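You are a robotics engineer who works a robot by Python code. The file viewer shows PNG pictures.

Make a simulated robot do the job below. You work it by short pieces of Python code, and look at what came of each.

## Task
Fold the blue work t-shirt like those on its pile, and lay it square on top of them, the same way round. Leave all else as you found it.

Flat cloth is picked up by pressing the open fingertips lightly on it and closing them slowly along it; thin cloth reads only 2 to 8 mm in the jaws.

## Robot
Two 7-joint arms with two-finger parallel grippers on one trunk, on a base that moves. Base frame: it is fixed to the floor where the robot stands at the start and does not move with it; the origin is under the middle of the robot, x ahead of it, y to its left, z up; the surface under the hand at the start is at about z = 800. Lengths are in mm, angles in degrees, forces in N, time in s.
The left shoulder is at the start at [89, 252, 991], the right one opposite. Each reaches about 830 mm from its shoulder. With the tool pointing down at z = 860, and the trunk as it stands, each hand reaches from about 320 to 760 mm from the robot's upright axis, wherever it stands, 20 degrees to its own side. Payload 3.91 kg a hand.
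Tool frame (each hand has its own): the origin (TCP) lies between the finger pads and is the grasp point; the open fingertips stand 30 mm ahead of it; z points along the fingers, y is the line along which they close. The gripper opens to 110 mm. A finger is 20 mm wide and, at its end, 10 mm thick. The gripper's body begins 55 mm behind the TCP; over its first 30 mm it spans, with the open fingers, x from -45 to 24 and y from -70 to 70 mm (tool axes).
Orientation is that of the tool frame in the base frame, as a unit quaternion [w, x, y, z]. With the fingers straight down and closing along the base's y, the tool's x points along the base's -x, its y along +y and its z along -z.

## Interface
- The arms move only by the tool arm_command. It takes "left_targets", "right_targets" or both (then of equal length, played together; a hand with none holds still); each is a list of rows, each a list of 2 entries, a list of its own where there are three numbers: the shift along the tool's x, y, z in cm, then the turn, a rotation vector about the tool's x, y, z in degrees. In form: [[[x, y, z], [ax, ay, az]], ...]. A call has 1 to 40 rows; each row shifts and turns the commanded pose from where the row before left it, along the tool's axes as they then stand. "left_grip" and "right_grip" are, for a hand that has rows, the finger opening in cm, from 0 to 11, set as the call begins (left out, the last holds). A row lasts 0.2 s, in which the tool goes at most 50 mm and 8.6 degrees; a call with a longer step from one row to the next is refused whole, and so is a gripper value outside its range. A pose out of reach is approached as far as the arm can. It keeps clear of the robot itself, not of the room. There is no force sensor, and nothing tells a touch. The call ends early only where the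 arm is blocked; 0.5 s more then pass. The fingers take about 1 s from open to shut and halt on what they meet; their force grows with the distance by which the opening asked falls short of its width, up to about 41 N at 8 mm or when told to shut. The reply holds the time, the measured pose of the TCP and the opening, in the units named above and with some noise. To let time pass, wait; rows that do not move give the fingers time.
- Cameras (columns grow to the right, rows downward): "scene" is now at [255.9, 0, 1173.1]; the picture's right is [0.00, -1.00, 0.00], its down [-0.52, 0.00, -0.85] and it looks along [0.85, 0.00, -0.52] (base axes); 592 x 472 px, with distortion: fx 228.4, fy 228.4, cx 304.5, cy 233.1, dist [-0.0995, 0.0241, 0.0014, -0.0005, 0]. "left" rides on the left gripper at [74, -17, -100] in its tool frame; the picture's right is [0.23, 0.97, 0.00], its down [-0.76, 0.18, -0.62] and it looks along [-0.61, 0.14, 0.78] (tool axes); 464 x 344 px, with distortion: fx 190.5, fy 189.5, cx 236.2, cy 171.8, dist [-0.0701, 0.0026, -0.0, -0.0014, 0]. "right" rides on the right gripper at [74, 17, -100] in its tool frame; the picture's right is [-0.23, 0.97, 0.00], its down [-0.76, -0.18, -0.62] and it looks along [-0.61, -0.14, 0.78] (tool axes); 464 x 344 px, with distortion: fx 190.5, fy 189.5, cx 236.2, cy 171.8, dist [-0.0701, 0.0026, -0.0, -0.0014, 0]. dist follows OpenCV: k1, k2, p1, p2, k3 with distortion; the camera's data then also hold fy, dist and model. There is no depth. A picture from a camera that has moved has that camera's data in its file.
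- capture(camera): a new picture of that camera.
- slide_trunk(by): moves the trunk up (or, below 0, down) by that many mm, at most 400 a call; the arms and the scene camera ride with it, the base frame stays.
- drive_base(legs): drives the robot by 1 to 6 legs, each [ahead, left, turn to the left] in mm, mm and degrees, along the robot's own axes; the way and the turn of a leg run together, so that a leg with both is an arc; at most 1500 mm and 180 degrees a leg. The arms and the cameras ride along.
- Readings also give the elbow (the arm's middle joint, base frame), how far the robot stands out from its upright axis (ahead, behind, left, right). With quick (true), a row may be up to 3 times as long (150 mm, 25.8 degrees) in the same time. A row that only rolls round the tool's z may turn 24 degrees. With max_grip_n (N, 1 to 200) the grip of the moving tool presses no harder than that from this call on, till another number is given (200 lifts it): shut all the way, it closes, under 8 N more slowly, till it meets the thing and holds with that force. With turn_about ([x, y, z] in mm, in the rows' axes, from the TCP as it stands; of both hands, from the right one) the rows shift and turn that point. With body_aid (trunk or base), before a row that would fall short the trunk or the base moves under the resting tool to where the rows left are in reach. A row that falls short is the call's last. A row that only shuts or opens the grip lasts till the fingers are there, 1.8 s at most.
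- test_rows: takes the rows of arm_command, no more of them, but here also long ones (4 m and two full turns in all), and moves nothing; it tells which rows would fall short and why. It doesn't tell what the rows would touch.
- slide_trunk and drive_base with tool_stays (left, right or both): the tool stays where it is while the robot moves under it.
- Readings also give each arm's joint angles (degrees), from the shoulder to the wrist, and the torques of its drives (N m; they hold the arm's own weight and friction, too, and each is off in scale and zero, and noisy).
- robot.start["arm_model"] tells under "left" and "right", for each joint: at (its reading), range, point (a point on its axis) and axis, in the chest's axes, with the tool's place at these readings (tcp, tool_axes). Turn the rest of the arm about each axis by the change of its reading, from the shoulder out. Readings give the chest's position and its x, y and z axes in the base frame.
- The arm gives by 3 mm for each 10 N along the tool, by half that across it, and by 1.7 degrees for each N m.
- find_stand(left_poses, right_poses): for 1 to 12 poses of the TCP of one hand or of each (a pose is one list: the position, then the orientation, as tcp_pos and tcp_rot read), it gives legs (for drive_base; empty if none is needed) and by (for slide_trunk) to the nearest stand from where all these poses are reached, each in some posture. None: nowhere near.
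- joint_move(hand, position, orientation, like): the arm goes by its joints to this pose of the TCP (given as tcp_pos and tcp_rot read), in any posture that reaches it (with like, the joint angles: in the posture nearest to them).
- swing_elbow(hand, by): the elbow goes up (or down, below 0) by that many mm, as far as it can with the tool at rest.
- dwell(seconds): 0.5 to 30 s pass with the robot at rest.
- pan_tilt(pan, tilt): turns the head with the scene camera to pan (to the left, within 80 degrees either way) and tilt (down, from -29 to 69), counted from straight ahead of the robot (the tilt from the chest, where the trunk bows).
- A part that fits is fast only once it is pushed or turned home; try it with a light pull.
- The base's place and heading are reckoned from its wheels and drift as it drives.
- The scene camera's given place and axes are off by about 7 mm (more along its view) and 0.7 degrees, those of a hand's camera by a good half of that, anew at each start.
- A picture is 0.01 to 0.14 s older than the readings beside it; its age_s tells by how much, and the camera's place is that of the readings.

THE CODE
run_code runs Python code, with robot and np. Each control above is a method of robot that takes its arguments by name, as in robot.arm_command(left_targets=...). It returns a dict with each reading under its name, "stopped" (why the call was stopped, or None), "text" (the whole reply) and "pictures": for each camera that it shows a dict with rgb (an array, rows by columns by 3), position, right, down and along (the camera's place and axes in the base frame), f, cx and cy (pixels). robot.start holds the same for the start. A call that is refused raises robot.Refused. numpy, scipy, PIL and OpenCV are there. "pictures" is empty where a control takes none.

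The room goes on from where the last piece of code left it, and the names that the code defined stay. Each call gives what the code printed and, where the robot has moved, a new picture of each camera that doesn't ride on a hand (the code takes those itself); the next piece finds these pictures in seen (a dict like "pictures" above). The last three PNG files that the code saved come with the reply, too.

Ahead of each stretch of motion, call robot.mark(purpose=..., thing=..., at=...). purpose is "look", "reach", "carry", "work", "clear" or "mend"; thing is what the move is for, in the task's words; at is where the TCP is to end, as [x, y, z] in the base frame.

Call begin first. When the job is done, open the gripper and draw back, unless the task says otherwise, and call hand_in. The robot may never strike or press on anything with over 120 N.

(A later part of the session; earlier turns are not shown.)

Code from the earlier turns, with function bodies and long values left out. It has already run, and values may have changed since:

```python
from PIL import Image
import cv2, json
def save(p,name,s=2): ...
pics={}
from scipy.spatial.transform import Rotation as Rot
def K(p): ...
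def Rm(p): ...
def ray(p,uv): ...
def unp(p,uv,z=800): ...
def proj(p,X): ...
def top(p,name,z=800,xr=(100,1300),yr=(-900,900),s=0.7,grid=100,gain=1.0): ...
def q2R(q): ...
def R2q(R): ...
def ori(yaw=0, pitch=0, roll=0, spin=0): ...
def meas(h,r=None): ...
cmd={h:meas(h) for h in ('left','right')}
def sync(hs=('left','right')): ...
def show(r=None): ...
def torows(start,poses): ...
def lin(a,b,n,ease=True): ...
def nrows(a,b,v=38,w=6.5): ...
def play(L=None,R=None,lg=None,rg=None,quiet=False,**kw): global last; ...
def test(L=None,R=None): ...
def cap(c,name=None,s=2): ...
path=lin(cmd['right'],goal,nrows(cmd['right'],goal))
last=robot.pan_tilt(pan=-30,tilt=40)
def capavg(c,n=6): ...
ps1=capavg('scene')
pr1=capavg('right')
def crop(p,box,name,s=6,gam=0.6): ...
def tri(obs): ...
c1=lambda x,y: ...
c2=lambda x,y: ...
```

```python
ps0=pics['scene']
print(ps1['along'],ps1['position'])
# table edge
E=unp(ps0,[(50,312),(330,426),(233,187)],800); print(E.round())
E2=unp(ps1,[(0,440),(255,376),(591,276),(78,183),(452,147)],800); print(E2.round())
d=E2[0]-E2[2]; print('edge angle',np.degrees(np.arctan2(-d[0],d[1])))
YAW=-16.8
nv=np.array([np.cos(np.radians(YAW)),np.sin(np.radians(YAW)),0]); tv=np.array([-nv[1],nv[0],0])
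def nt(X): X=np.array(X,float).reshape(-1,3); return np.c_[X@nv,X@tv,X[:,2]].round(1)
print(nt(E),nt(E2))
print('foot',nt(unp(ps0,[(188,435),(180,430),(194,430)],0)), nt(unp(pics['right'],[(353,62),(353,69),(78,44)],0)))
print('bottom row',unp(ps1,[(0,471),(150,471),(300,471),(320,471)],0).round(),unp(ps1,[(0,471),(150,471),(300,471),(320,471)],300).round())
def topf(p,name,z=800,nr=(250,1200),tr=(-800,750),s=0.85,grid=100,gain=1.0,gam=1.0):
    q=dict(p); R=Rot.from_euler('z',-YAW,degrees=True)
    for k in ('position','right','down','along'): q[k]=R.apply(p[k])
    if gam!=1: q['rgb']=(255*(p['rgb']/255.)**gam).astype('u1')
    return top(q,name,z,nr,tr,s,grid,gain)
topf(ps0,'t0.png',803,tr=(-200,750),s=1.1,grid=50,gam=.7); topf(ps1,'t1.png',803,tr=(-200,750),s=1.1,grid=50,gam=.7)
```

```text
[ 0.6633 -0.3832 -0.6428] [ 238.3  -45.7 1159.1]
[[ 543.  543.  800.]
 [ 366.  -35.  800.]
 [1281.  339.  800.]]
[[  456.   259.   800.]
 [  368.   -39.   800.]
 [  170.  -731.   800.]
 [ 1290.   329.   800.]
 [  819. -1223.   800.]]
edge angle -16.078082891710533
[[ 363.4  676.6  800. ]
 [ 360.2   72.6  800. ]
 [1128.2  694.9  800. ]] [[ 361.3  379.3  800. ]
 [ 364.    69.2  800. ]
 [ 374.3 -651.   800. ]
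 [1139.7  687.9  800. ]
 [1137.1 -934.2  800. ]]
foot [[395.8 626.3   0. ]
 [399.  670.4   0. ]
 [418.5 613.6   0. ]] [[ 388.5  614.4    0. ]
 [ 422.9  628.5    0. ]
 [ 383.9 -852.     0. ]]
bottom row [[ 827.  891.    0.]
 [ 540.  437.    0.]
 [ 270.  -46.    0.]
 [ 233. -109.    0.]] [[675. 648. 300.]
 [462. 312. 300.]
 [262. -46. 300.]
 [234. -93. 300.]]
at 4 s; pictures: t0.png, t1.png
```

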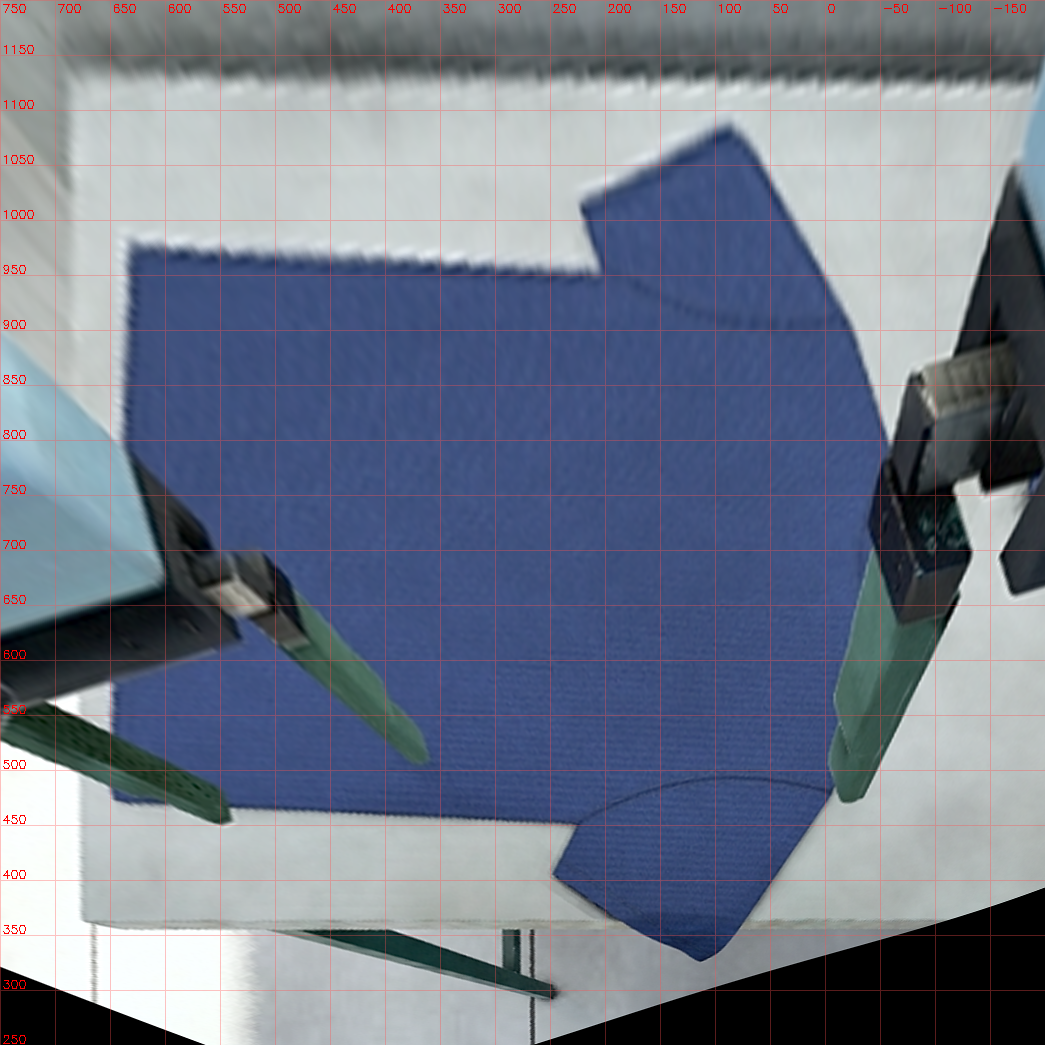

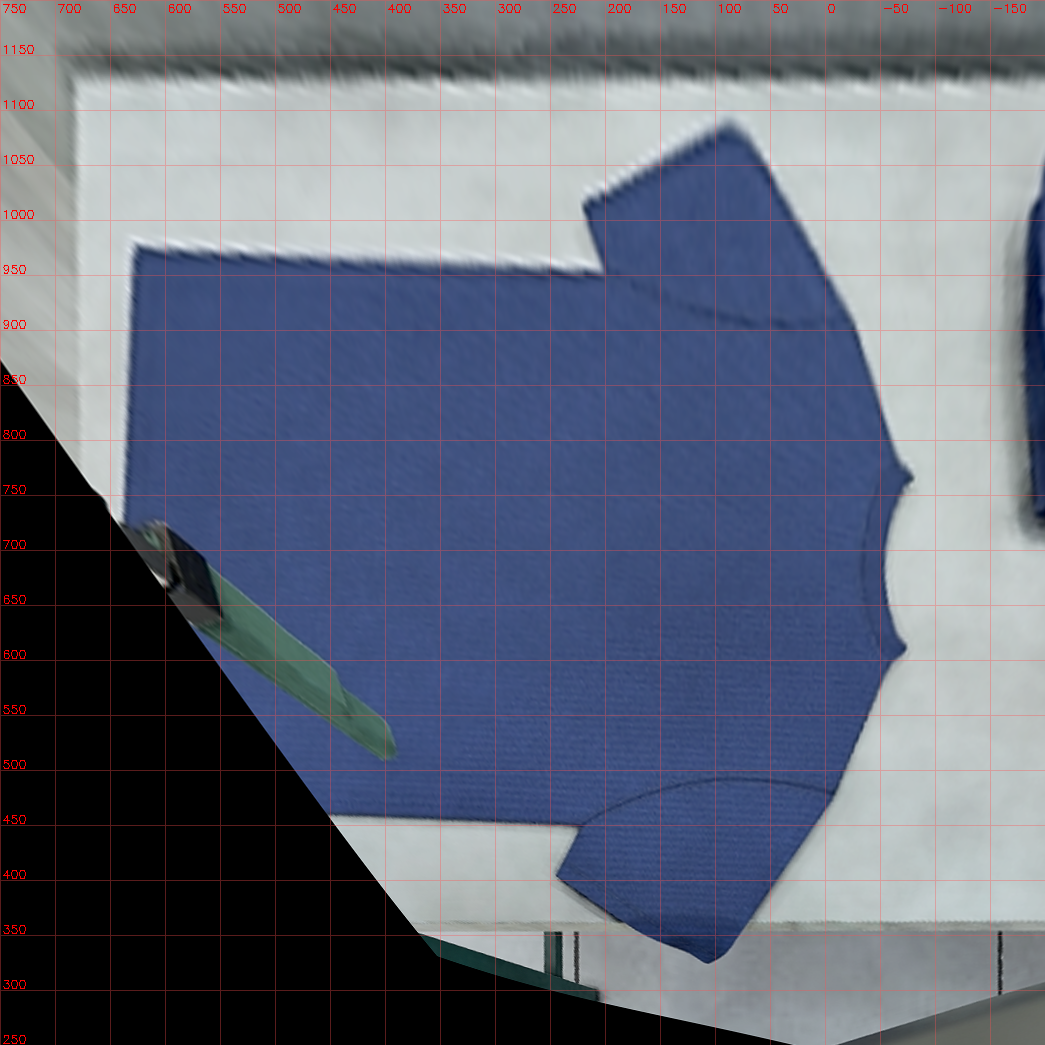

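```python
pr0=pics['right']; pl0=pics['left']
crop(ps0,(215,320,410,460),'c1.png',6)
crop(ps1,(120,280,315,425),'c2.png',6)
crop(pr0,(230,45,400,160),'c3.png',7)
def W(n,t,z): return n*nv+t*tv+np.array([0,0,z])
for pitch in (0,30,45):
    Lp=[list(W(960,610,822))+R2q(ori(YAW,pitch))]; Rp=[list(W(1050,140,822))+R2q(ori(YAW,pitch))]
    r=robot.find_stand(left_poses=[[float(v) for v in Lp[0]]],right_poses=[[float(v) for v in Rp[0]]]); print(pitch,r['text'])
```

```text
0 legs: [[900.0, 600.0, 0.0], [0.0, 0.0, -30.0]]
by: 200.0
30 legs: [[375.0, 150.0, 0.0], [0.0, 0.0, -15.0]]
by: 100.0
45 legs: [[375.0, 150.0, 0.0], [0.0, 0.0, -15.0]]
by: 100.0
at 4 s; pictures: scene, c1.png, c2.png, c3.png
```

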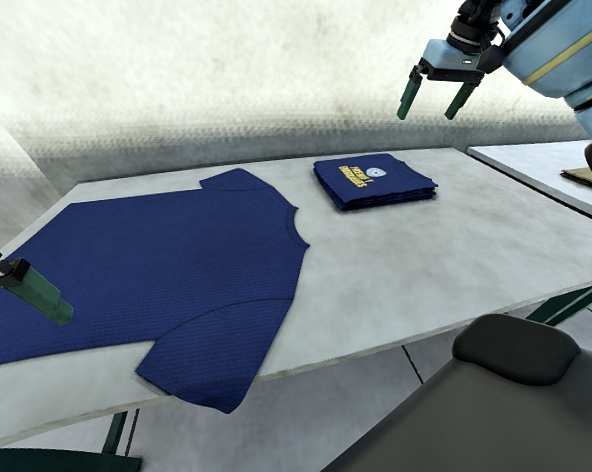

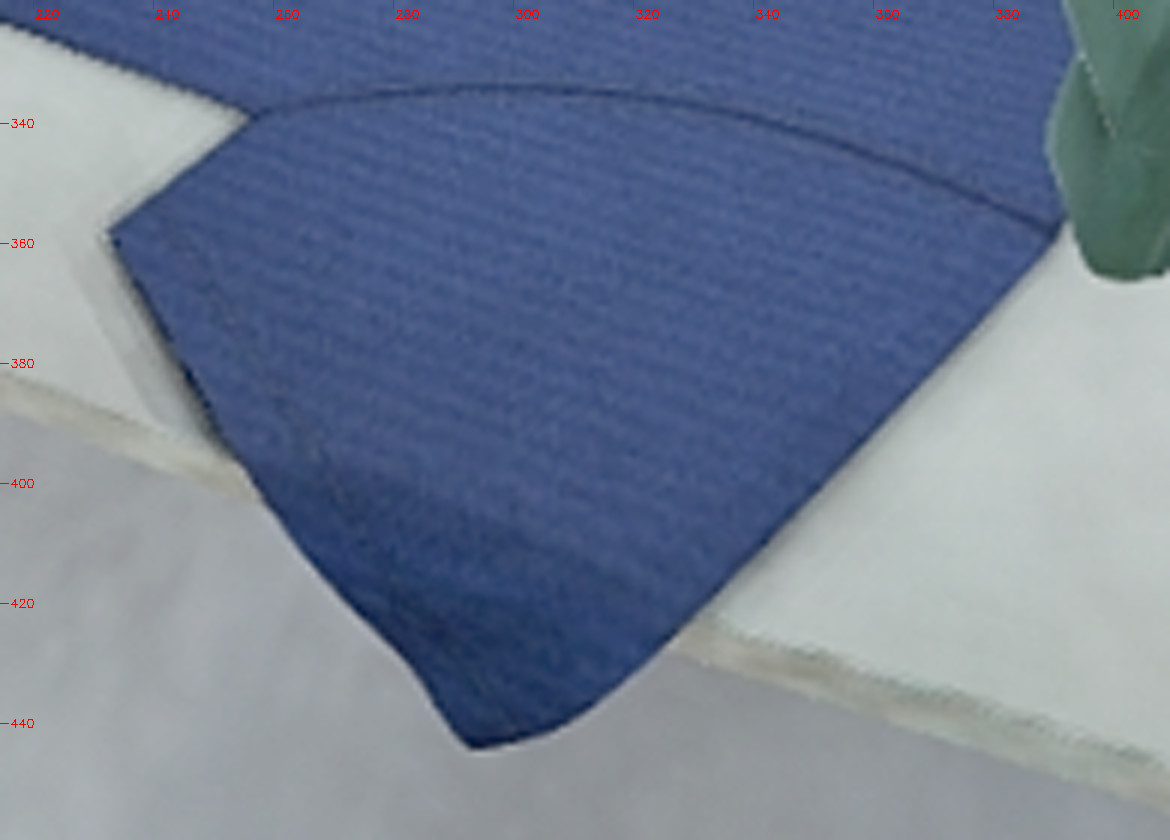

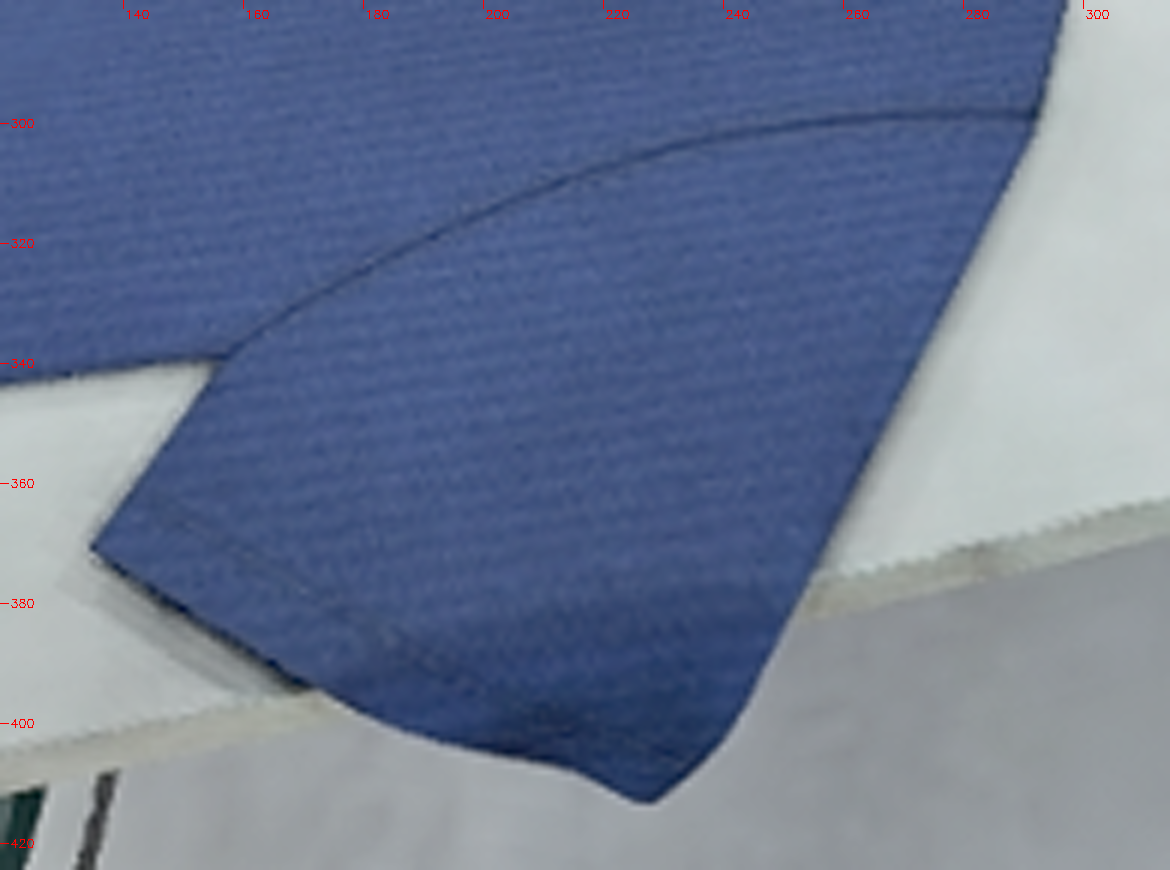

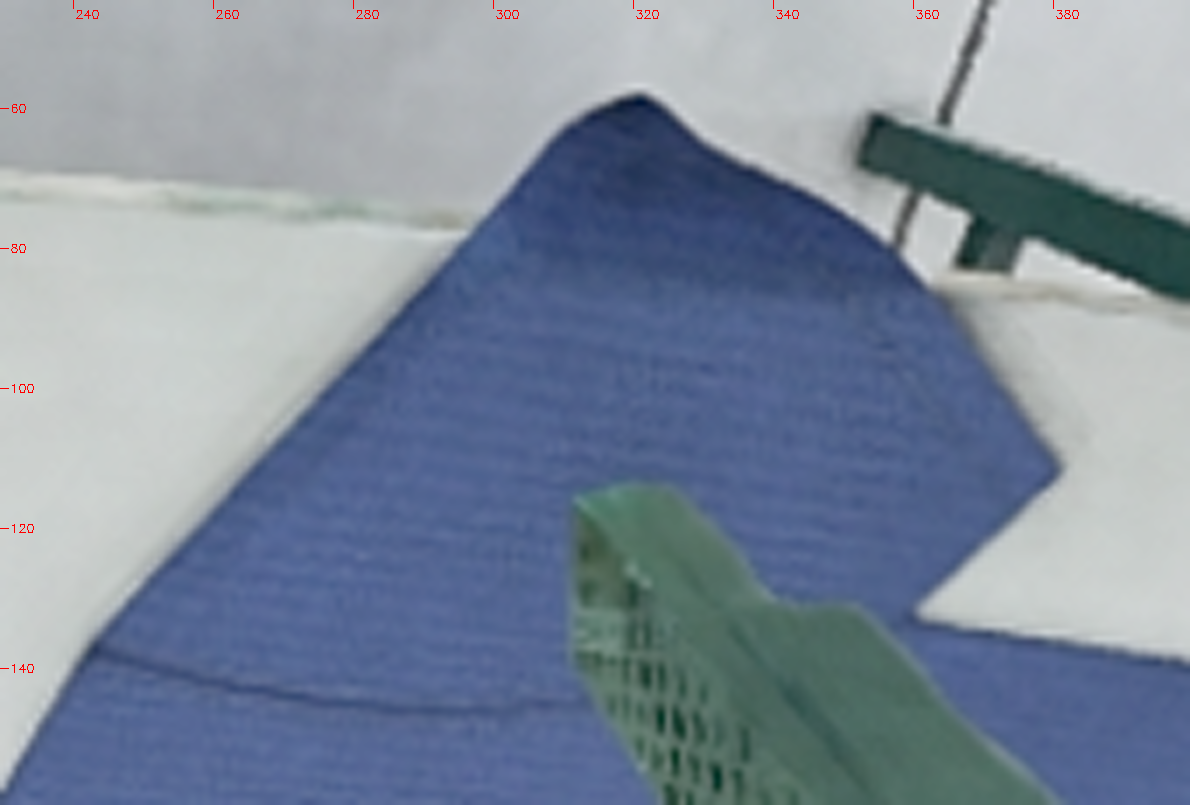

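```python
from scipy.optimize import least_squares
for p,c in ((ps0,'scene'),(ps1,'scene'),(pr0,'right'),(pr1,'right'),(pl0,'left')): p['cam']=c
def corr(p,x):
    q=dict(p); M=Rm(p).T; U,_,Vt=np.linalg.svd(M); M=U@Vt
    q['position']=p['position']+M@x[:3]; M2=M@Rot.from_rotvec(x[3:6],degrees=True).as_matrix()
    q['right'],q['down'],q['along']=M2.T; return q
OBS={
 'armpit':([(ps0,(257.0,339.0)),(ps1,(157.8,338.8)),(pr0,(360.2,132.4)),(pl0,(152.5,87.5))],3),
 'cuff':([(ps0,(232.5,358.3)),(ps1,(134.5,370.7)),(pr0,(381.5,111.1)),(pl0,(178.5,63.5))],None),
 'shoulder':([(ps0,(390.8,358.5)),(ps1,(292.8,298.8)),(pr0,(243.1,137.2))],3),
 'tip':([(ps0,(293.2,444.5)),(ps1,(227.5,413.3)),(pr0,(320.9,57.9))],None),
 'tcorner':([(pl0,(407.5,174)),(ps0,(50,312))],0),
 'neckN':([(ps1,(310,245)),(pr0,(209.5,184.5))],3),
 'neckF':([(ps1,(298.5,208)),(pr1,(376,37))],3),
 'tipF':([(ps1,(238.5,167.5)),(pr1,(392,134)),(ps0,(364.5,205))],3),
 'cuffF':([(ps1,(199,180.5)),(pr1,(451.5,108)),(ps0,(326,208.5))],3),
 'shF':([(ps1,(270.5,186)),(pr1,(378.5,93.5)),(ps0,(393.5,231.5))],3),
 'logo':([(ps1,c1(608,263)),(pr1,c2(659,673))],None),
 'pneckN':([(ps1,c1(1055,317)),(pr1,c2(131,653))],None),
 'pneckF':([(ps1,c1(835,177)),(pr1,c2(350,876))],None),
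 'hemF':([(ps0,(227,200.3)),(ps1,(70,203))],3),
}
CI={'scene':0,'left':6,'right':12}
def BA(OBS,zprior=(800,5)):
    names=list(OBS); X0=[tri(OBS[k][0])[0] for k in names]
    def res(x):
        r=list(x[:6]/[4,4,6,.4,.4,.4])+list(x[6:12]/[2.5,2.5,3.5,.25,.25,.25])+list(x[12:18]/[2.5,2.5,3.5,.25,.25,.25])+[(x[18]-zprior[0])/zprior[1]]
        for i,k in enumerate(names):
            X=x[19+3*i:22+3*i]
            for p,uv in OBS[k][0]:
                j=CI[p['cam']]; r+=list((proj(corr(p,x[j:j+6]),X)[0]-uv)/0.7)
            if OBS[k][1] is not None: r.append((X[2]-x[18]-OBS[k][1])/1.5)
        return np.array(r)
    s=least_squares(res,np.r_[np.zeros(18),800,np.ravel(X0)],loss='soft_l1')
    print('cost',s.cost,'cams',s.x[:18].reshape(3,6).round(2),'ztable',s.x[18])
    return s.x,{k:s.x[19+3*i:22+3*i] for i,k in enumerate(names)}
xb,PT=BA(OBS)
for k,v in PT.items(): print(k,v.round(1),nt(v))
```

```text
cost 13.731563441443463 cams [[-2.06  5.58 -2.25 -0.15  0.06  0.14]
 [-1.58 -0.7  -0.3   0.04 -0.34  0.06]
 [-0.39  2.02  5.02 -0.18 -0.11 -0.1 ]] ztable 800.7780890097705
armpit [487.8  85.9 803.4] [[442.2 223.2 803.4]]
cuff [450.5 119.5 806. ] [[396.7 244.6 806. ]]
shoulder [ 448.9 -140.   804. ] [[470.2  -4.3 804. ]]
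tip [346.5  18.3 769.9] [[326.4 117.7 769.9]]
tcorner [535.2 538.5 800.9] [[356.7 670.2 800.9]]
neckN [ 553.6 -240.7  803.8] [[599.6 -70.4 803.8]]
neckF [ 702.3 -292.1  803.6] [[756.7 -76.7 803.6]]
tipF [1047.3 -229.3  803.8] [[1068.8   83.2  803.8]]
cuffF [1013.6  -77.5  805.4] [[992.7 218.8 805.4]]
shF [ 852.8 -278.2  802.7] [[896.8 -19.8 802.7]]
logo [ 719.3 -595.5  829.9] [[ 860.7 -362.2  829.9]]
pneckN [ 610.  -754.5  817.2] [[ 802.  -546.   817.2]]
pneckF [ 756.3 -784.3  818. ] [[ 950.7 -532.2  818. ]]
hemF [1099.7  316.5  803.8] [[961.3 620.8 803.8]]
at 4 s; pictures: none, as the robot has not moved
```

```python
AM=robot.start['arm_model']
def rodr(a,th):
    a=np.array(a,float); a=a/np.linalg.norm(a); Kx=np.array([[0,-a[2],a[1]],[a[2],0,-a[0]],[-a[1],a[0],0]])
    return np.eye(3)+np.sin(th)*Kx+(1-np.cos(th))*Kx@Kx
def fk(h,q,full=False):
    m=AM[h]; R=np.eye(3); t=np.zeros(3); P=[];A=[]
    for i in range(7):
        a=np.array(m['axis'][i]); p=np.array(m['point'][i]); P.append(R@p+t); A.append(R@a)
        Ri=rodr(a,np.radians(q[i]-m['at'][i])); t=t+R@(p-Ri@p); R=R@Ri
    T=R@np.array(m['tcp'])+t; M=R@np.array(m['tool_axes']).T
    return (T,M,np.array(P),np.array(A)) if full else (T,M)
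def chest(r=None):
    r=r or last; return np.array(r['chest position'],float),np.array(r['chest axes'],float).T
def ik(h,p,R,q0,ch=None,it=60,margin=2):
    c,C=ch or chest(); pt=C.T@(np.array(p)-c); Mt=C.T@R.as_matrix()
    rg=np.array(AM[h]['range']); lo=rg[:,0]+margin; hi=rg[:,1]-margin; q=np.clip(np.array(q0,float),lo,hi); mid=(lo+hi)/2; sp=(hi-lo)/2
    for k in range(it):
        T,M,P,A=fk(h,q,True)
        e=np.r_[pt-T,200*Rot.from_matrix(Mt@M.T).as_rotvec()]
        if np.linalg.norm(e)<0.5 and k>3: break
        J=np.r_[np.cross(A,T-P).T,200*A.T]
        en=e*min(1,80/np.linalg.norm(e)); free=np.ones(7)
        for _ in range(3):
            Jf=J*free; Ji=Jf.T@np.linalg.inv(Jf@Jf.T+100*np.eye(6)); dq=Ji@en
            if k<it-15: dq+=free*((np.eye(7)-Ji@Jf)@(-0.05*((q-mid)/sp)**5))
            qn=q+np.degrees(dq); bad=((qn<lo)&(q<=lo+1e-6))|((qn>hi)&(q>=hi-1e-6))
            if not bad.any(): break
            free[bad]=0
        q=np.clip(qn,lo,hi)
    T,M,P,A=fk(h,q,True)
    return q,np.linalg.norm(pt-T),np.degrees(Rot.from_matrix(Mt@M.T).magnitude()),P@C.T+c
c,C=chest()
for h in ('left','right'):
    T,M=fk(h,last[h+'_joint angles']); print(h,(C@T+c).round(1),last[h+'_tcp_pos'])
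for h,ys in (('left',(100,250,400)),('right',(-100,-250))):
  for y in ys:
    for pitch in (-30,-15,0,15,30,45,60):
        R=ori(0,pitch); zt=R.apply([0,0,1]); ok=[]; q=last[h+'_joint angles']
        for x in range(250,1000,25):
            p=np.array([x,y,803.])-30*zt
            q2,ep,er,P=ik(h,p,R,q)
            if ep<2 and er<1: ok.append(x); q=q2
        print(h,y,pitch,(ok[0],ok[-1],len(ok)) if ok else None)
```

```text
left [474.2 196.7 960.5] [476.2, 198.9, 960.0]
right [ 533.7 -511.6 1079.6] [533.4, -509.3, 1080.6]
left 100 -30 (250, 600, 15)
left 100 -15 (250, 650, 17)
left 100 0 (325, 700, 16)
left 100 15 (375, 750, 16)
left 100 30 (425, 825, 17)
left 100 45 (475, 850, 16)
left 100 60 (500, 900, 17)
left 250 -30 (250, 600, 15)
left 250 -15 (300, 675, 16)
left 250 0 (350, 725, 16)
left 250 15 (425, 775, 15)
left 250 30 (475, 825, 15)
left 250 45 (525, 875, 15)
left 250 60 (550, 900, 15)
left 400 -30 (250, 600, 15)
left 400 -15 (250, 650, 17)
left 400 0 (325, 700, 16)
left 400 15 (375, 750, 16)
left 400 30 (425, 825, 17)
left 400 45 (475, 850, 16)
left 400 60 (500, 900, 17)
right -100 -30 (250, 600, 15)
right -100 -15 (250, 650, 17)
right -100 0 (300, 700, 17)
right -100 15 (375, 750, 16)
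right -100 30 (425, 825, 17)
right -100 45 (475, 850, 16)
right -100 60 (500, 900, 17)
right -250 -30 (250, 600, 15)
right -250 -15 (300, 675, 16)
right -250 0 (350, 725, 16)
right -250 15 (425, 775, 15)
right -250 30 (475, 825, 15)
right -250 45 (525, 875, 15)
right -250 60 (575, 900, 14)
at 4 s; pictures: none, as the robot has not moved
```

```python
def base(): return np.array(last['robot x, y, heading'],float)
def leg_to(n,t,hd):
    b=base(); D=W(n,t,0)[:2]-b[:2]; th=np.radians(hd-b[2]); a=np.radians(b[2])+th/2
    d=np.array([[np.cos(a),np.sin(a)],[-np.sin(a),np.cos(a)]])@D/np.sinc(th/2/np.pi)
    return [round(float(d[0]),1),round(float(d[1]),1),round(float(hd-b[2]),1)]
def drive(n,t,hd,**kw):
    global last
    b0=base(); lg=leg_to(n,t,hd); t0=last['clock']
    last=robot.drive_base(legs=[lg],**kw); b1=base()
    stay=kw.get('tool_stays'); Rz=Rot.from_euler('z',b1[2]-b0[2],degrees=True)
    for h in ('left','right'):
        if stay not in (h,'both'): cmd[h]=(Rz.apply(cmd[h][0]-[b0[0],b0[1],0])+[b1[0],b1[1],0],Rz*cmd[h][1])
    print('leg',lg,'took',last['clock']-t0,'base nt',nt([b1[0],b1[1],0]),b1[2]); show()
robot.mark(purpose="reach",thing="blue work t-shirt, near side",at=[float(v) for v in W(410,470,960).round()])
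drive(-65,270,YAW)
last=robot.pan_tilt(pan=0,tilt=42)
def C_(p,c): 
    p['cam']=c; j=CI[c]; return corr(p,xb[j:j+6])
ps2=capavg('scene',3); ps2['cam']='scene'; pl2=capavg('left',3); pl2['cam']='left'; pr2=capavg('right',3); pr2['cam']='right'
save(pl2,'l.png'); save(pr2,'r.png')
topf(C_(ps2,'scene'),'t1.png',804,tr=(-600,750),s=.95,grid=50,gam=.7)
```

```text
leg [-23.2, 275.1, -16.8] took 3.0999999999999996 base nt [[-66.3 280.3   0. ]] -16.2
t 7.5 stopped None base [17.5, 287.5, -16.2] chest [88.0, 268.2, 1003.1] out [573.0, 321.0, 523.0, 608.0] trunk [-250.0, 265.0]
  left [530.  343.4 961.3] err [-0.9  0.7  1.3] rot err 0.2 grip 109.8 q [128.4, 40.8, -64.0, 109.0, 101.3, -115.2, 71.2] elb [489.2, 617.7, 1012.4] tq [15.28, -0.41, 5.64, -1.43, 0.03, -0.16, 0.04]
  right [ 387.9 -353.6 1079. ] err [-2.6  1.2 -2. ] rot err 0.4 grip 110.1 q [154.1, 65.5, -80.2, 81.3, -95.1, 109.8, -149.2] elb [87.4, -297.2, 1073.0] tq [13.59, -6.17, 6.84, -0.24, -0.03, -0.47, 0.19]
at 9 s; pictures: scene, l.png, r.png, t1.png
```

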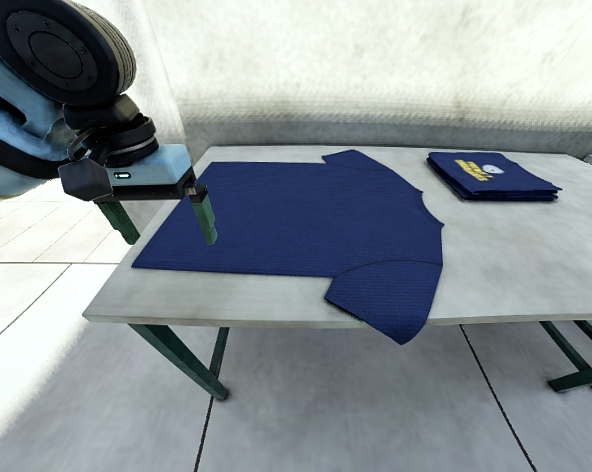

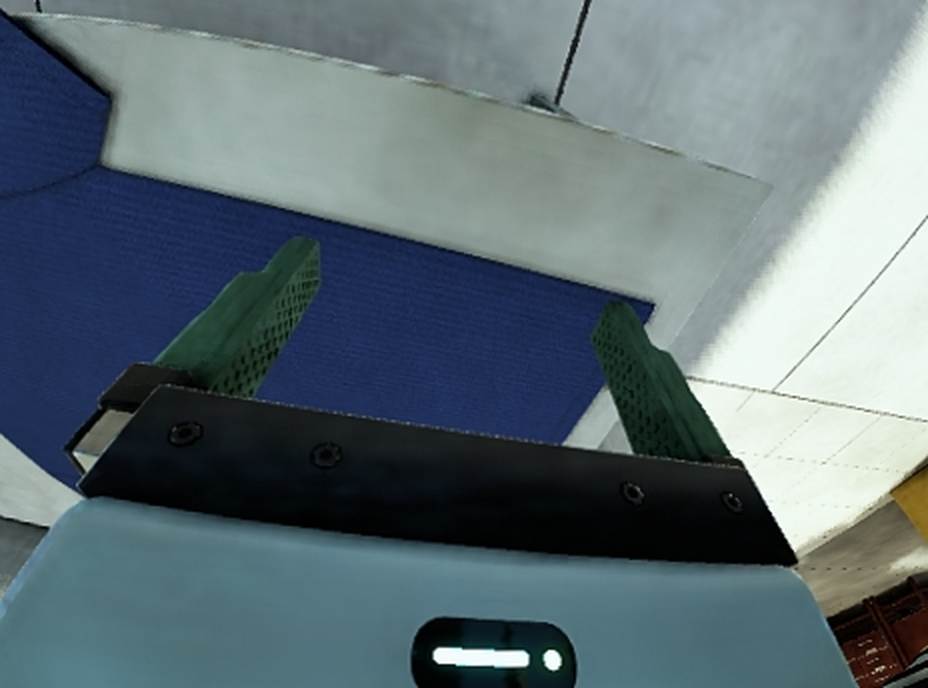

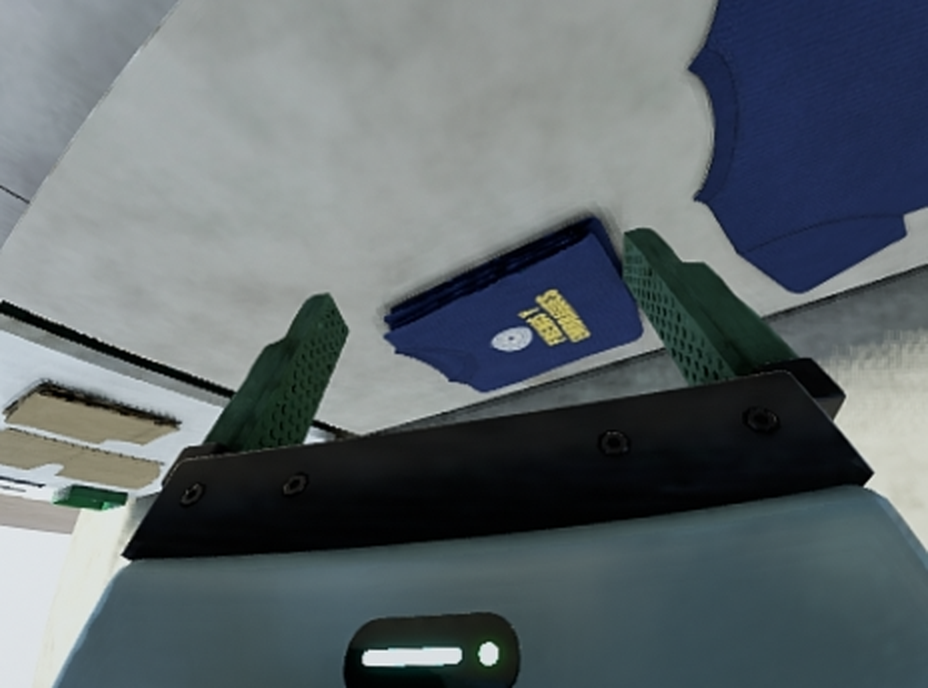

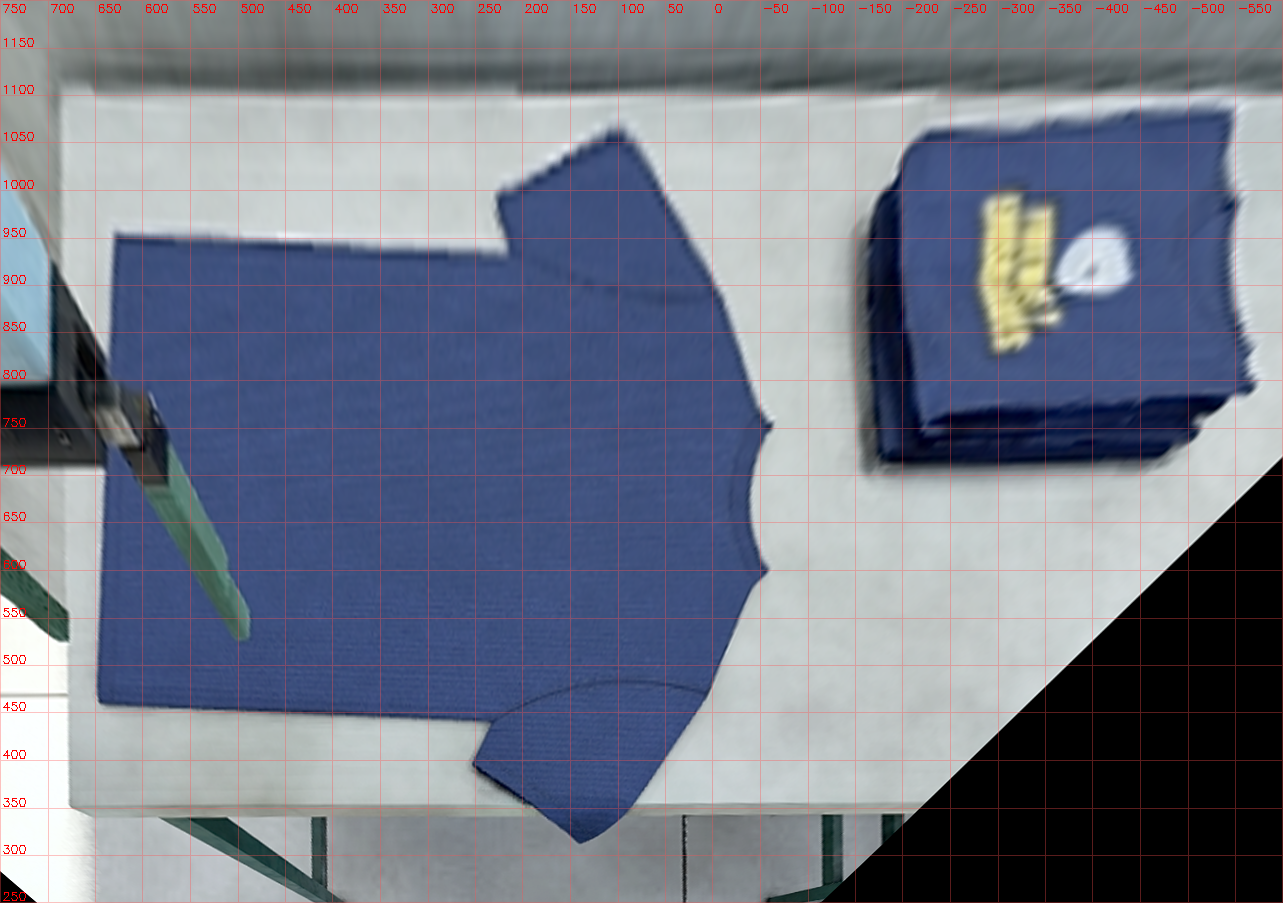

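```python
def sheet(items,name,r=12,s=10,gam=.6):
    tiles=[]
    for lab,p,uv in items:
        u,v=uv; M=np.array([[s,0,r*s-u*s],[0,s,r*s-v*s]],float)
        im=cv2.warpAffine((255*(p['rgb']/255.)**gam).astype('u1'),M,(2*r*s,2*r*s),flags=cv2.INTER_CUBIC)
        cv2.drawMarker(im,(r*s,r*s),(255,0,0),cv2.MARKER_CROSS,14,1); cv2.putText(im,'%s %.1f,%.1f'%(lab,u,v),(3,14),0,.45,(255,0,0),1); cv2.rectangle(im,(0,0),(2*r*s-1,2*r*s-1),(0,0,0),1)
        tiles.append(im)
    while len(tiles)%5: tiles.append(np.zeros_like(tiles[0]))
    Image.fromarray(np.vstack([np.hstack(tiles[i:i+5]) for i in range(0,len(tiles),5)])).save(name)
NEW={'armpit':[(ps2,(334,277)),(pl2,(50.5,82.5))],'cuff':[(ps2,(323,298)),(pl2,(55.5,48))],'hemN':[(ps2,(130.5,267)),(pl2,(327.5,152))],'tcorner':[(ps2,(82,316)),(pl2,(386,92))],
'shoulder':[(ps2,(442,264))],'tip':[(ps2,(402,345))],'neckN':[(ps2,(444,225)),(pr2,(344,34))],'neckF':[(ps2,(423.5,191)),(pr2,(346.5,99))],'tipF':[(ps2,(355,149.5)),(pr2,(398,146))],'cuffF':[(ps2,(321,156)),(pr2,(453,117))],'hemF':[(ps2,(211,161.5))],
'armpitF':[(ps2,(326,164)),(pr2,(451.5,106.5))],'logo':[(ps2,(493,169.5)),(pr2,(255.5,169.5))],'pneckN':[(ps2,(549,183)),(pr2,(197,175.5))],'pneckF':[(ps2,(517,162)),(pr2,(224,190))]}
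sheet([(k,p,uv) for k in NEW for p,uv in NEW[k]],'c1.png')
sheet([(k,p,uv) for k in OBS for p,uv in OBS[k][0]][:20],'c2.png')
sheet([(k,p,uv) for k in OBS for p,uv in OBS[k][0]][20:],'c3.png')
```

```text
at 9 s; pictures: c1.png, c2.png, c3.png
```

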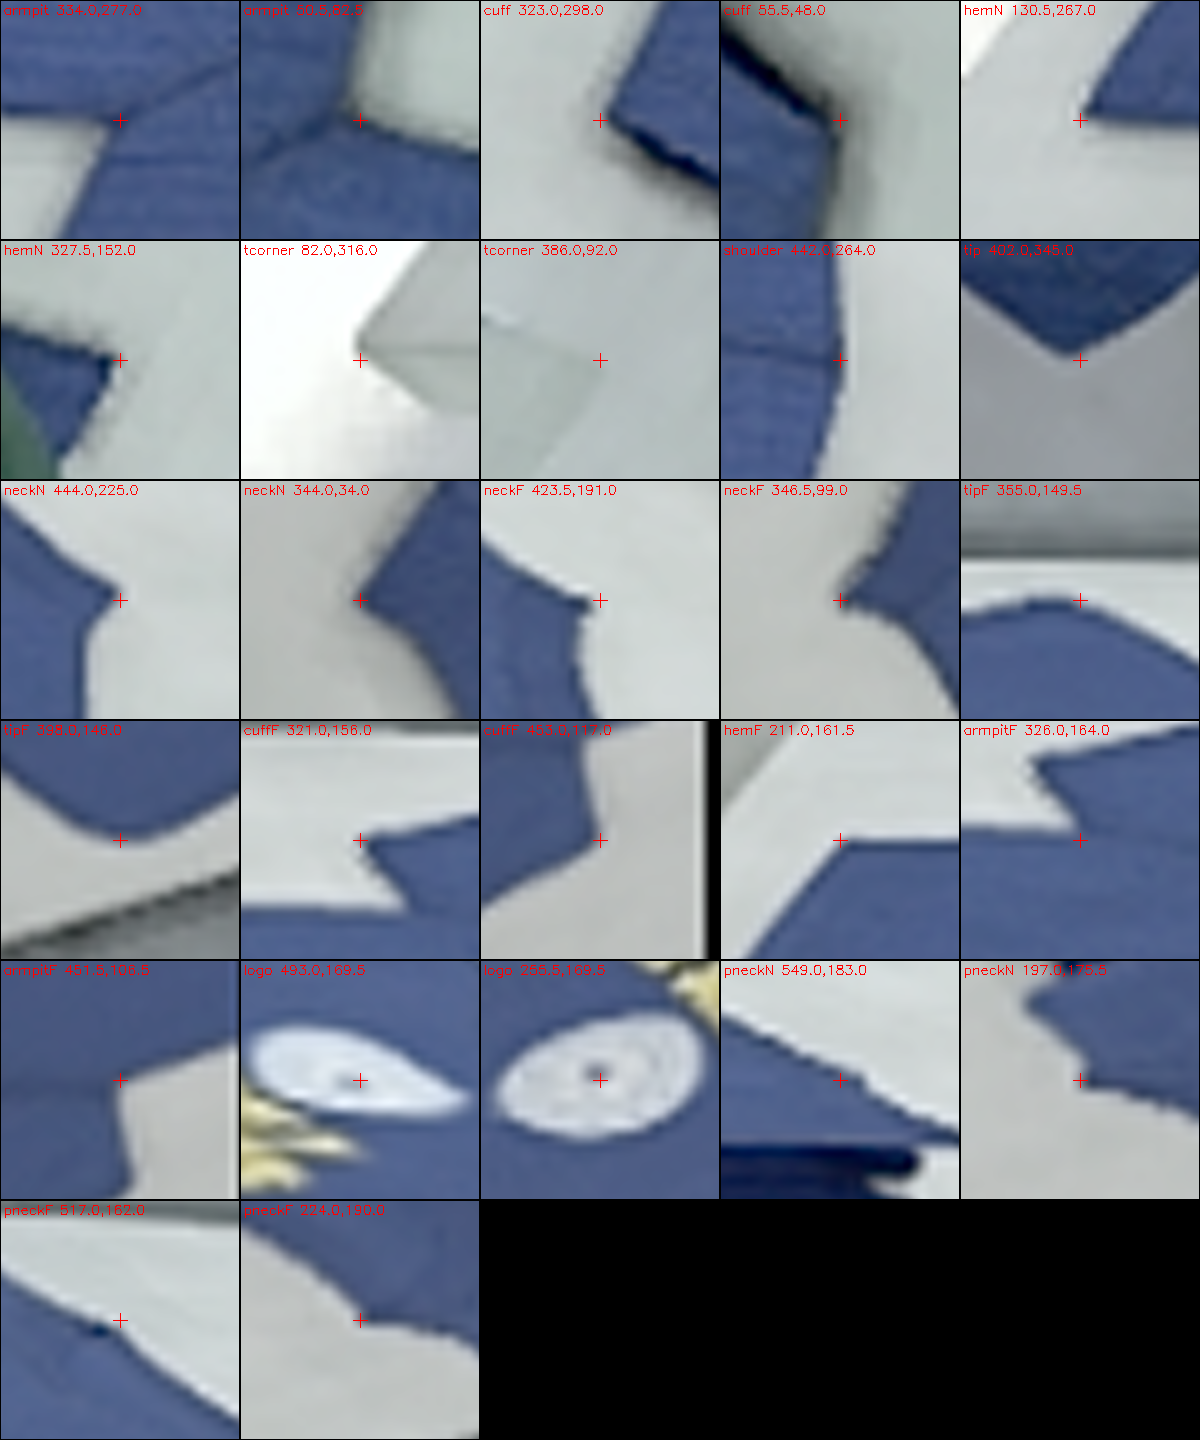

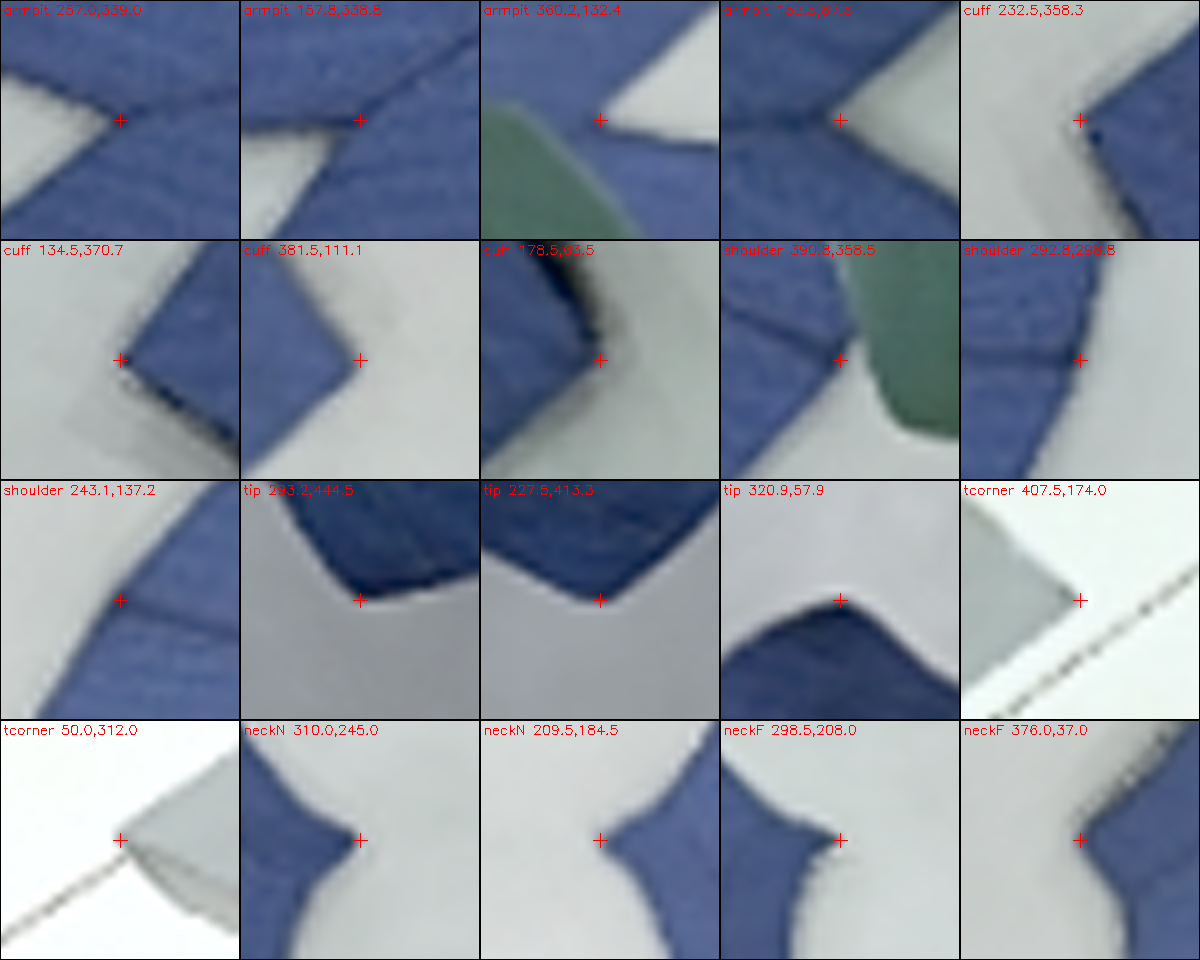

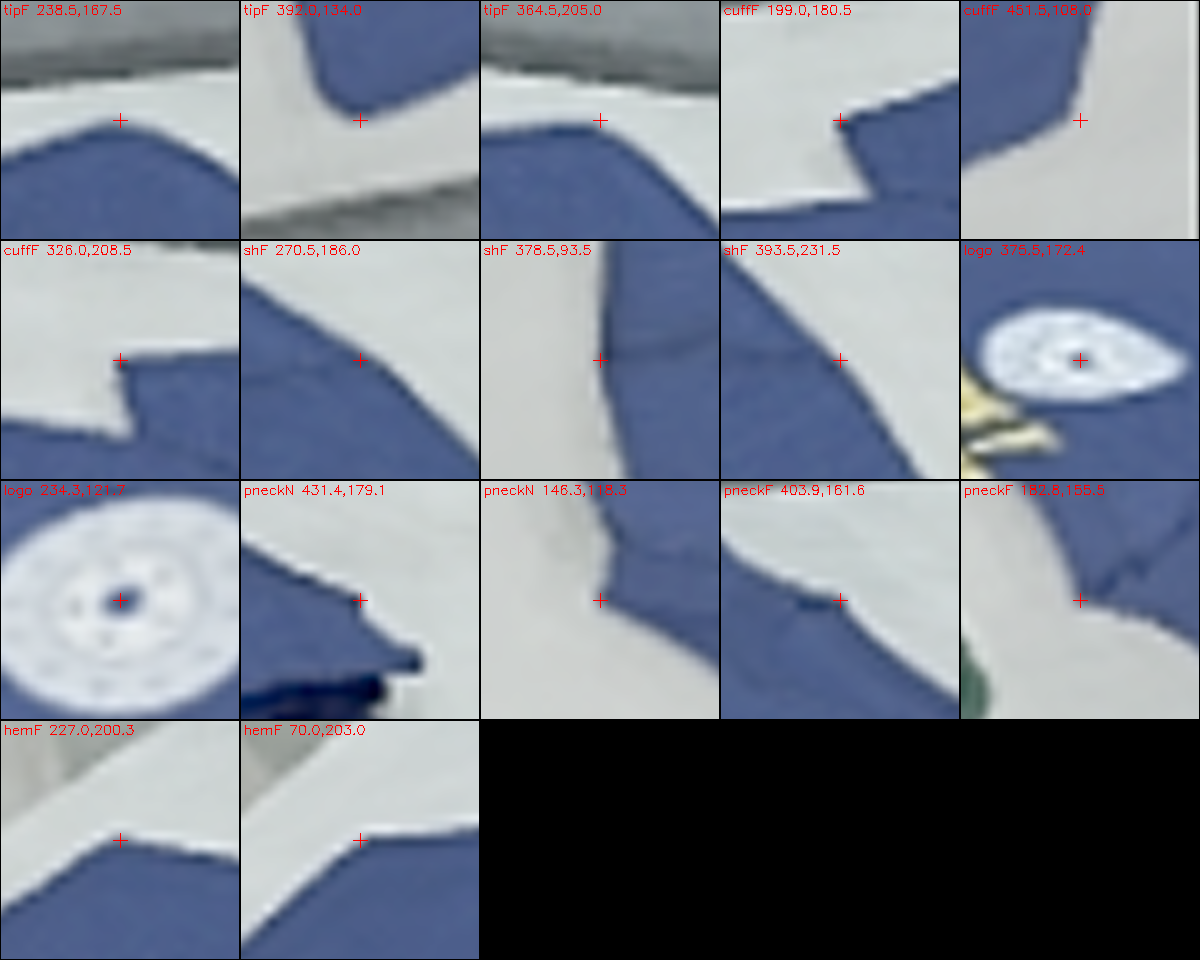

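```python
for p in (ps0,ps1,pr0,pr1,pl0): p['st']=0
for p in (ps2,pl2,pr2): p['st']=1
OBS={
 'armpit':([(ps0,(256.5,339.0)),(ps1,(156,339.8)),(pr0,(360.2,132.6)),(pl0,(151.8,87.3)),(ps2,(333.2,277)),(pl2,(49.8,82.0))],3),
 'cuff':([(ps0,(232.5,358.3)),(ps1,(134.5,370.7)),(pr0,(381.5,111.1)),(pl0,(178.3,63.7)),(ps2,(323.5,297.6)),(pl2,(55,49.5))],None),
 'hemN':([(ps2,(130.8,266.8)),(pl2,(327.2,151.8))],3),
 'shoulder':([(ps0,(390.8,358.5)),(ps1,(292.8,298.6)),(pr0,(243.0,137.2)),(ps2,(442.3,264.2))],3),
 'tip':([(ps0,(293.2,444.5)),(ps1,(227.5,413.5)),(pr0,(320.9,57.7)),(ps2,(401,344.8))],None),
 'tcorner':([(pl0,(407.5,174)),(ps0,(50,312)),(ps2,(81.5,314.8)),(pl2,(386.3,92.5))],0),
 'neckN':([(ps1,(310,245)),(pr0,(209.5,184.5)),(ps2,(444,224.2)),(pr2,(344,34))],3),
 'neckF':([(ps1,(298.5,208)),(pr1,(376,37)),(ps2,(422.8,191.2)),(pr2,(346.3,99.3))],3),
 'tipF':([(ps1,(238.5,167.7)),(pr1,(391.5,134)),(ps0,(364.8,205.5)),(ps2,(354,149.3)),(pr2,(397.5,146.3))],3),
 'cuffF':([(ps1,(198.5,180.5)),(pr1,(450.6,107.8)),(ps0,(325.6,208.3)),(ps2,(320.8,156)),(pr2,(453,117.4))],3),
 'armpitF':([(ps1,(202.5,188.3)),(ps0,(327.4,216.3)),(ps2,(325.8,163.2)),(pr2,(451.2,106.8))],3),
 'shF':([(ps1,(270.5,186)),(pr1,(378.5,93.2)),(ps0,(393,231.3))],3),
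 'logo':([(ps1,c1(608,263)),(pr1,c2(659,673)),(ps2,(492.2,169.8)),(pr2,(255.1,168.7))],None),
 'pneckN':([(ps1,c1(1055,317)),(pr1,c2(131,653)),(ps2,(551,183)),(pr2,(197,175.7))],None),
 'pneckF':([(ps1,c1(835,177)),(pr1,c2(350,876)),(ps2,(516.7,162.3)),(pr2,(224.3,190.2))],None),
 'pshN':([(ps1,(437.5,185.3)),(pr1,c2(92,510)),(pr2,(191.5,168)),(ps2,(562,189))],None),
 'hemF':([(ps0,(226.5,200.2)),(ps1,(70,203)),(ps2,(211.2,161.7))],3),
}
def shiftp(p,d):
    q=dict(p); R=Rot.from_euler('z',d[2],degrees=True)
    for k in ('position','right','down','along'): q[k]=R.apply(p[k])
    q['position']=q['position']+[d[0],d[1],0]; return q
def BA(OBS,zprior=(800,5),ns=2):
    names=list(OBS); X0=[tri(OBS[k][0])[0] for k in names]; o=19+3*(ns-1)
    def res(x,det=False):
        r=list(x[:6]/[4,4,6,.4,.4,.4])+list(x[6:12]/[2.5,2.5,3.5,.25,.25,.25])+list(x[12:18]/[2.5,2.5,3.5,.25,.25,.25])+[(x[18]-zprior[0])/zprior[1]]+list(x[19:o]/np.tile([10,10,.7],ns-1))
        cc={}
        for i,k in enumerate(names):
            X=x[o+3*i:o+3+3*i]
            for p,uv in OBS[k][0]:
                if id(p) not in cc:
                    j=CI[p['cam']]; q=corr(p,x[j:j+6])
                    if p['st']<ns-1: q=shiftp(q,x[19+3*p['st']:22+3*p['st']])
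                    cc[id(p)]=q
                e=proj(cc[id(p)],X)[0]-uv; r+=list(e/0.5)
                if det and np.linalg.norm(e)>1: print(k,p['cam'],p['st'],e.round(1))
            if OBS[k][1] is not None: r.append((X[2]-x[18]-OBS[k][1])/1.5)
        return np.array(r)
    s=least_squares(res,np.r_[np.zeros(18),800,np.zeros(o-19),np.ravel(X0)],loss='soft_l1'); res(s.x,True)
    print('cost',s.cost,'cams',s.x[:18].reshape(3,6).round(2),'ztable',s.x[18],'drift',s.x[19:o].round(2),'sd z',np.sqrt(np.linalg.inv(s.jac.T@s.jac)[18,18]))
    return s.x,{k:s.x[o+3*i:o+3+3*i] for i,k in enumerate(names)}
xb,PT=BA(OBS,(800,8))
for k,v in PT.items(): print(k,v.round(1),nt(v))
```

```text
cuff right 0 [-0.2  1.3]
tipF right 1 [2.  0.3]
cuffF right 0 [-1.  -0.3]
shF right 0 [0.6 0.8]
cost 33.60225243752953 cams [[-3.08  5.46 -3.2  -0.16  0.32  0.22]
 [-0.03 -0.23  1.04 -0.04 -0.52  0.33]
 [-2.82  2.17  3.88 -0.19  0.1  -0.13]] ztable 800.2262707615329 drift [0.56 4.71 0.32] sd z 2.7805595068751874
armpit [488.2  94.6 803. ] [[440.  231.7 803. ]]
cuff [451.8 127.6 804.5] [[395.7 252.7 804.5]]
hemN [626.7 483.5 803.6] [[460.2 644.  803.6]]
shoulder [ 450.3 -133.8  803.3] [[469.7   2.1 803.3]]
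tip [346.6  25.  768.7] [[324.5 124.1 768.7]]
tcorner [535.4 548.6 799.9] [[354.  679.9 799.9]]
neckN [ 556.4 -234.2  802.7] [[600.3 -63.3 802.7]]
neckF [ 702.6 -284.2  803.1] [[754.8 -69.  803.1]]
tipF [1044.2 -221.7  803.9] [[1063.7   89.6  803.9]]
cuffF [1009.4  -68.4  807.8] [[986.1 226.3 807.8]]
armpitF [957.3 -71.1 802.4] [[936.9 208.7 802.4]]
shF [ 853.6 -269.2  802.7] [[895.  -11.  802.7]]
logo [ 721.2 -587.6  830.7] [[ 860.2 -354.1  830.7]]
pneckN [ 613.1 -747.3  818.2] [[ 802.9 -538.2  818.2]]
pneckF [ 757.1 -773.5  821.2] [[ 948.3 -521.7  821.2]]
pshN [ 560.4 -697.   833.3] [[ 738.  -505.3  833.3]]
hemF [1098.8  324.8  803.1] [[958.  628.5 803.1]]
at 9 s; pictures: none, as the robot has not moved
```

```python
pp=shiftp(C_(pr1,'right'),xb[19:22])
topf(pp,'t2.png',z=830,nr=(650,1080),tr=(-600,-120),s=2.2,grid=50,gam=.7)
for nm,uv in [('fold near',c2(1160,125)),('sh near',c2(92,510)),('sh far',c2(478,948)),('fold far',c2(1125,787)),('near mid',c2(620,315)),('far mid',c2(800,865))]: print(nm,nt(unp(pp,uv,830)))
O=(PT['hemN']+PT['hemF'])/2; Nk=(PT['neckN']+PT['neckF'])/2; ev=(Nk-O); ev[2]=0; ev/=np.linalg.norm(ev); eu=np.array([-ev[1],ev[0],0]); O[2]=0
SY=np.degrees(np.arctan2(eu[1],eu[0])); print('shirt yaw',SY)
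def S(u,v,z): return O+u*eu+v*ev+[0,0,z]
def uv_(X): X=np.array(X,float).reshape(-1,3)-O; return np.c_[X@eu,X@ev,X[:,2]].round(1)
for k,v in PT.items(): print(k,uv_(v))
print('table edge at v=510', uv_(W(354,140,800)), nt(unp(C_(ps2,'scene'),[(360,319.5),(430,317.5),(200,318)],800)))
```

```text
fold near [[ 711.4 -186.8  830. ]]
sh near [[ 739.7 -507.   830. ]]
sh far [[1013.7 -482.7  830. ]]
fold far [[ 987.8 -168.2  830. ]]
near mid [[ 726.6 -333.6  830. ]]
far mid [[ 998.2 -317.7  830. ]]
shirt yaw -19.370329096242635
armpit [[-250.7  416.2  803. ]]
cuff [[-295.9  397.2  804.5]]
hemN [[-249.     3.4  803.6]]
shoulder [[-210.7  644.3  803.3]]
tip [[-361.2  528.9  768.7]]
tcorner [[-356.7  -27.7  799.9]]
neckN [[-77.3 703.8 802.7]]
neckF [[ 77.3 702.5 803.1]]
tipF [[378.8 530.2 803.9]]
cuffF [[295.1 397.1 807.8]]
armpitF [[246.8 416.9 802.4]]
shF [[214.7 638.3 802.7]]
logo [[195.4 982.5 830.7]]
pneckN [[ 146.4 1169.   818.2]]
pneckF [[ 290.9 1146.1  821.2]]
pshN [[  80.1 1139.1  833.3]]
hemF [[249.   -3.4 803.1]]
table edge at v=510 [[-332.5  511.7  800. ]] [[356.1 194.3 800. ]
 [356.5  73.5 800. ]
 [356.4 461.2 800. ]]
at 9 s; pictures: t2.png
```

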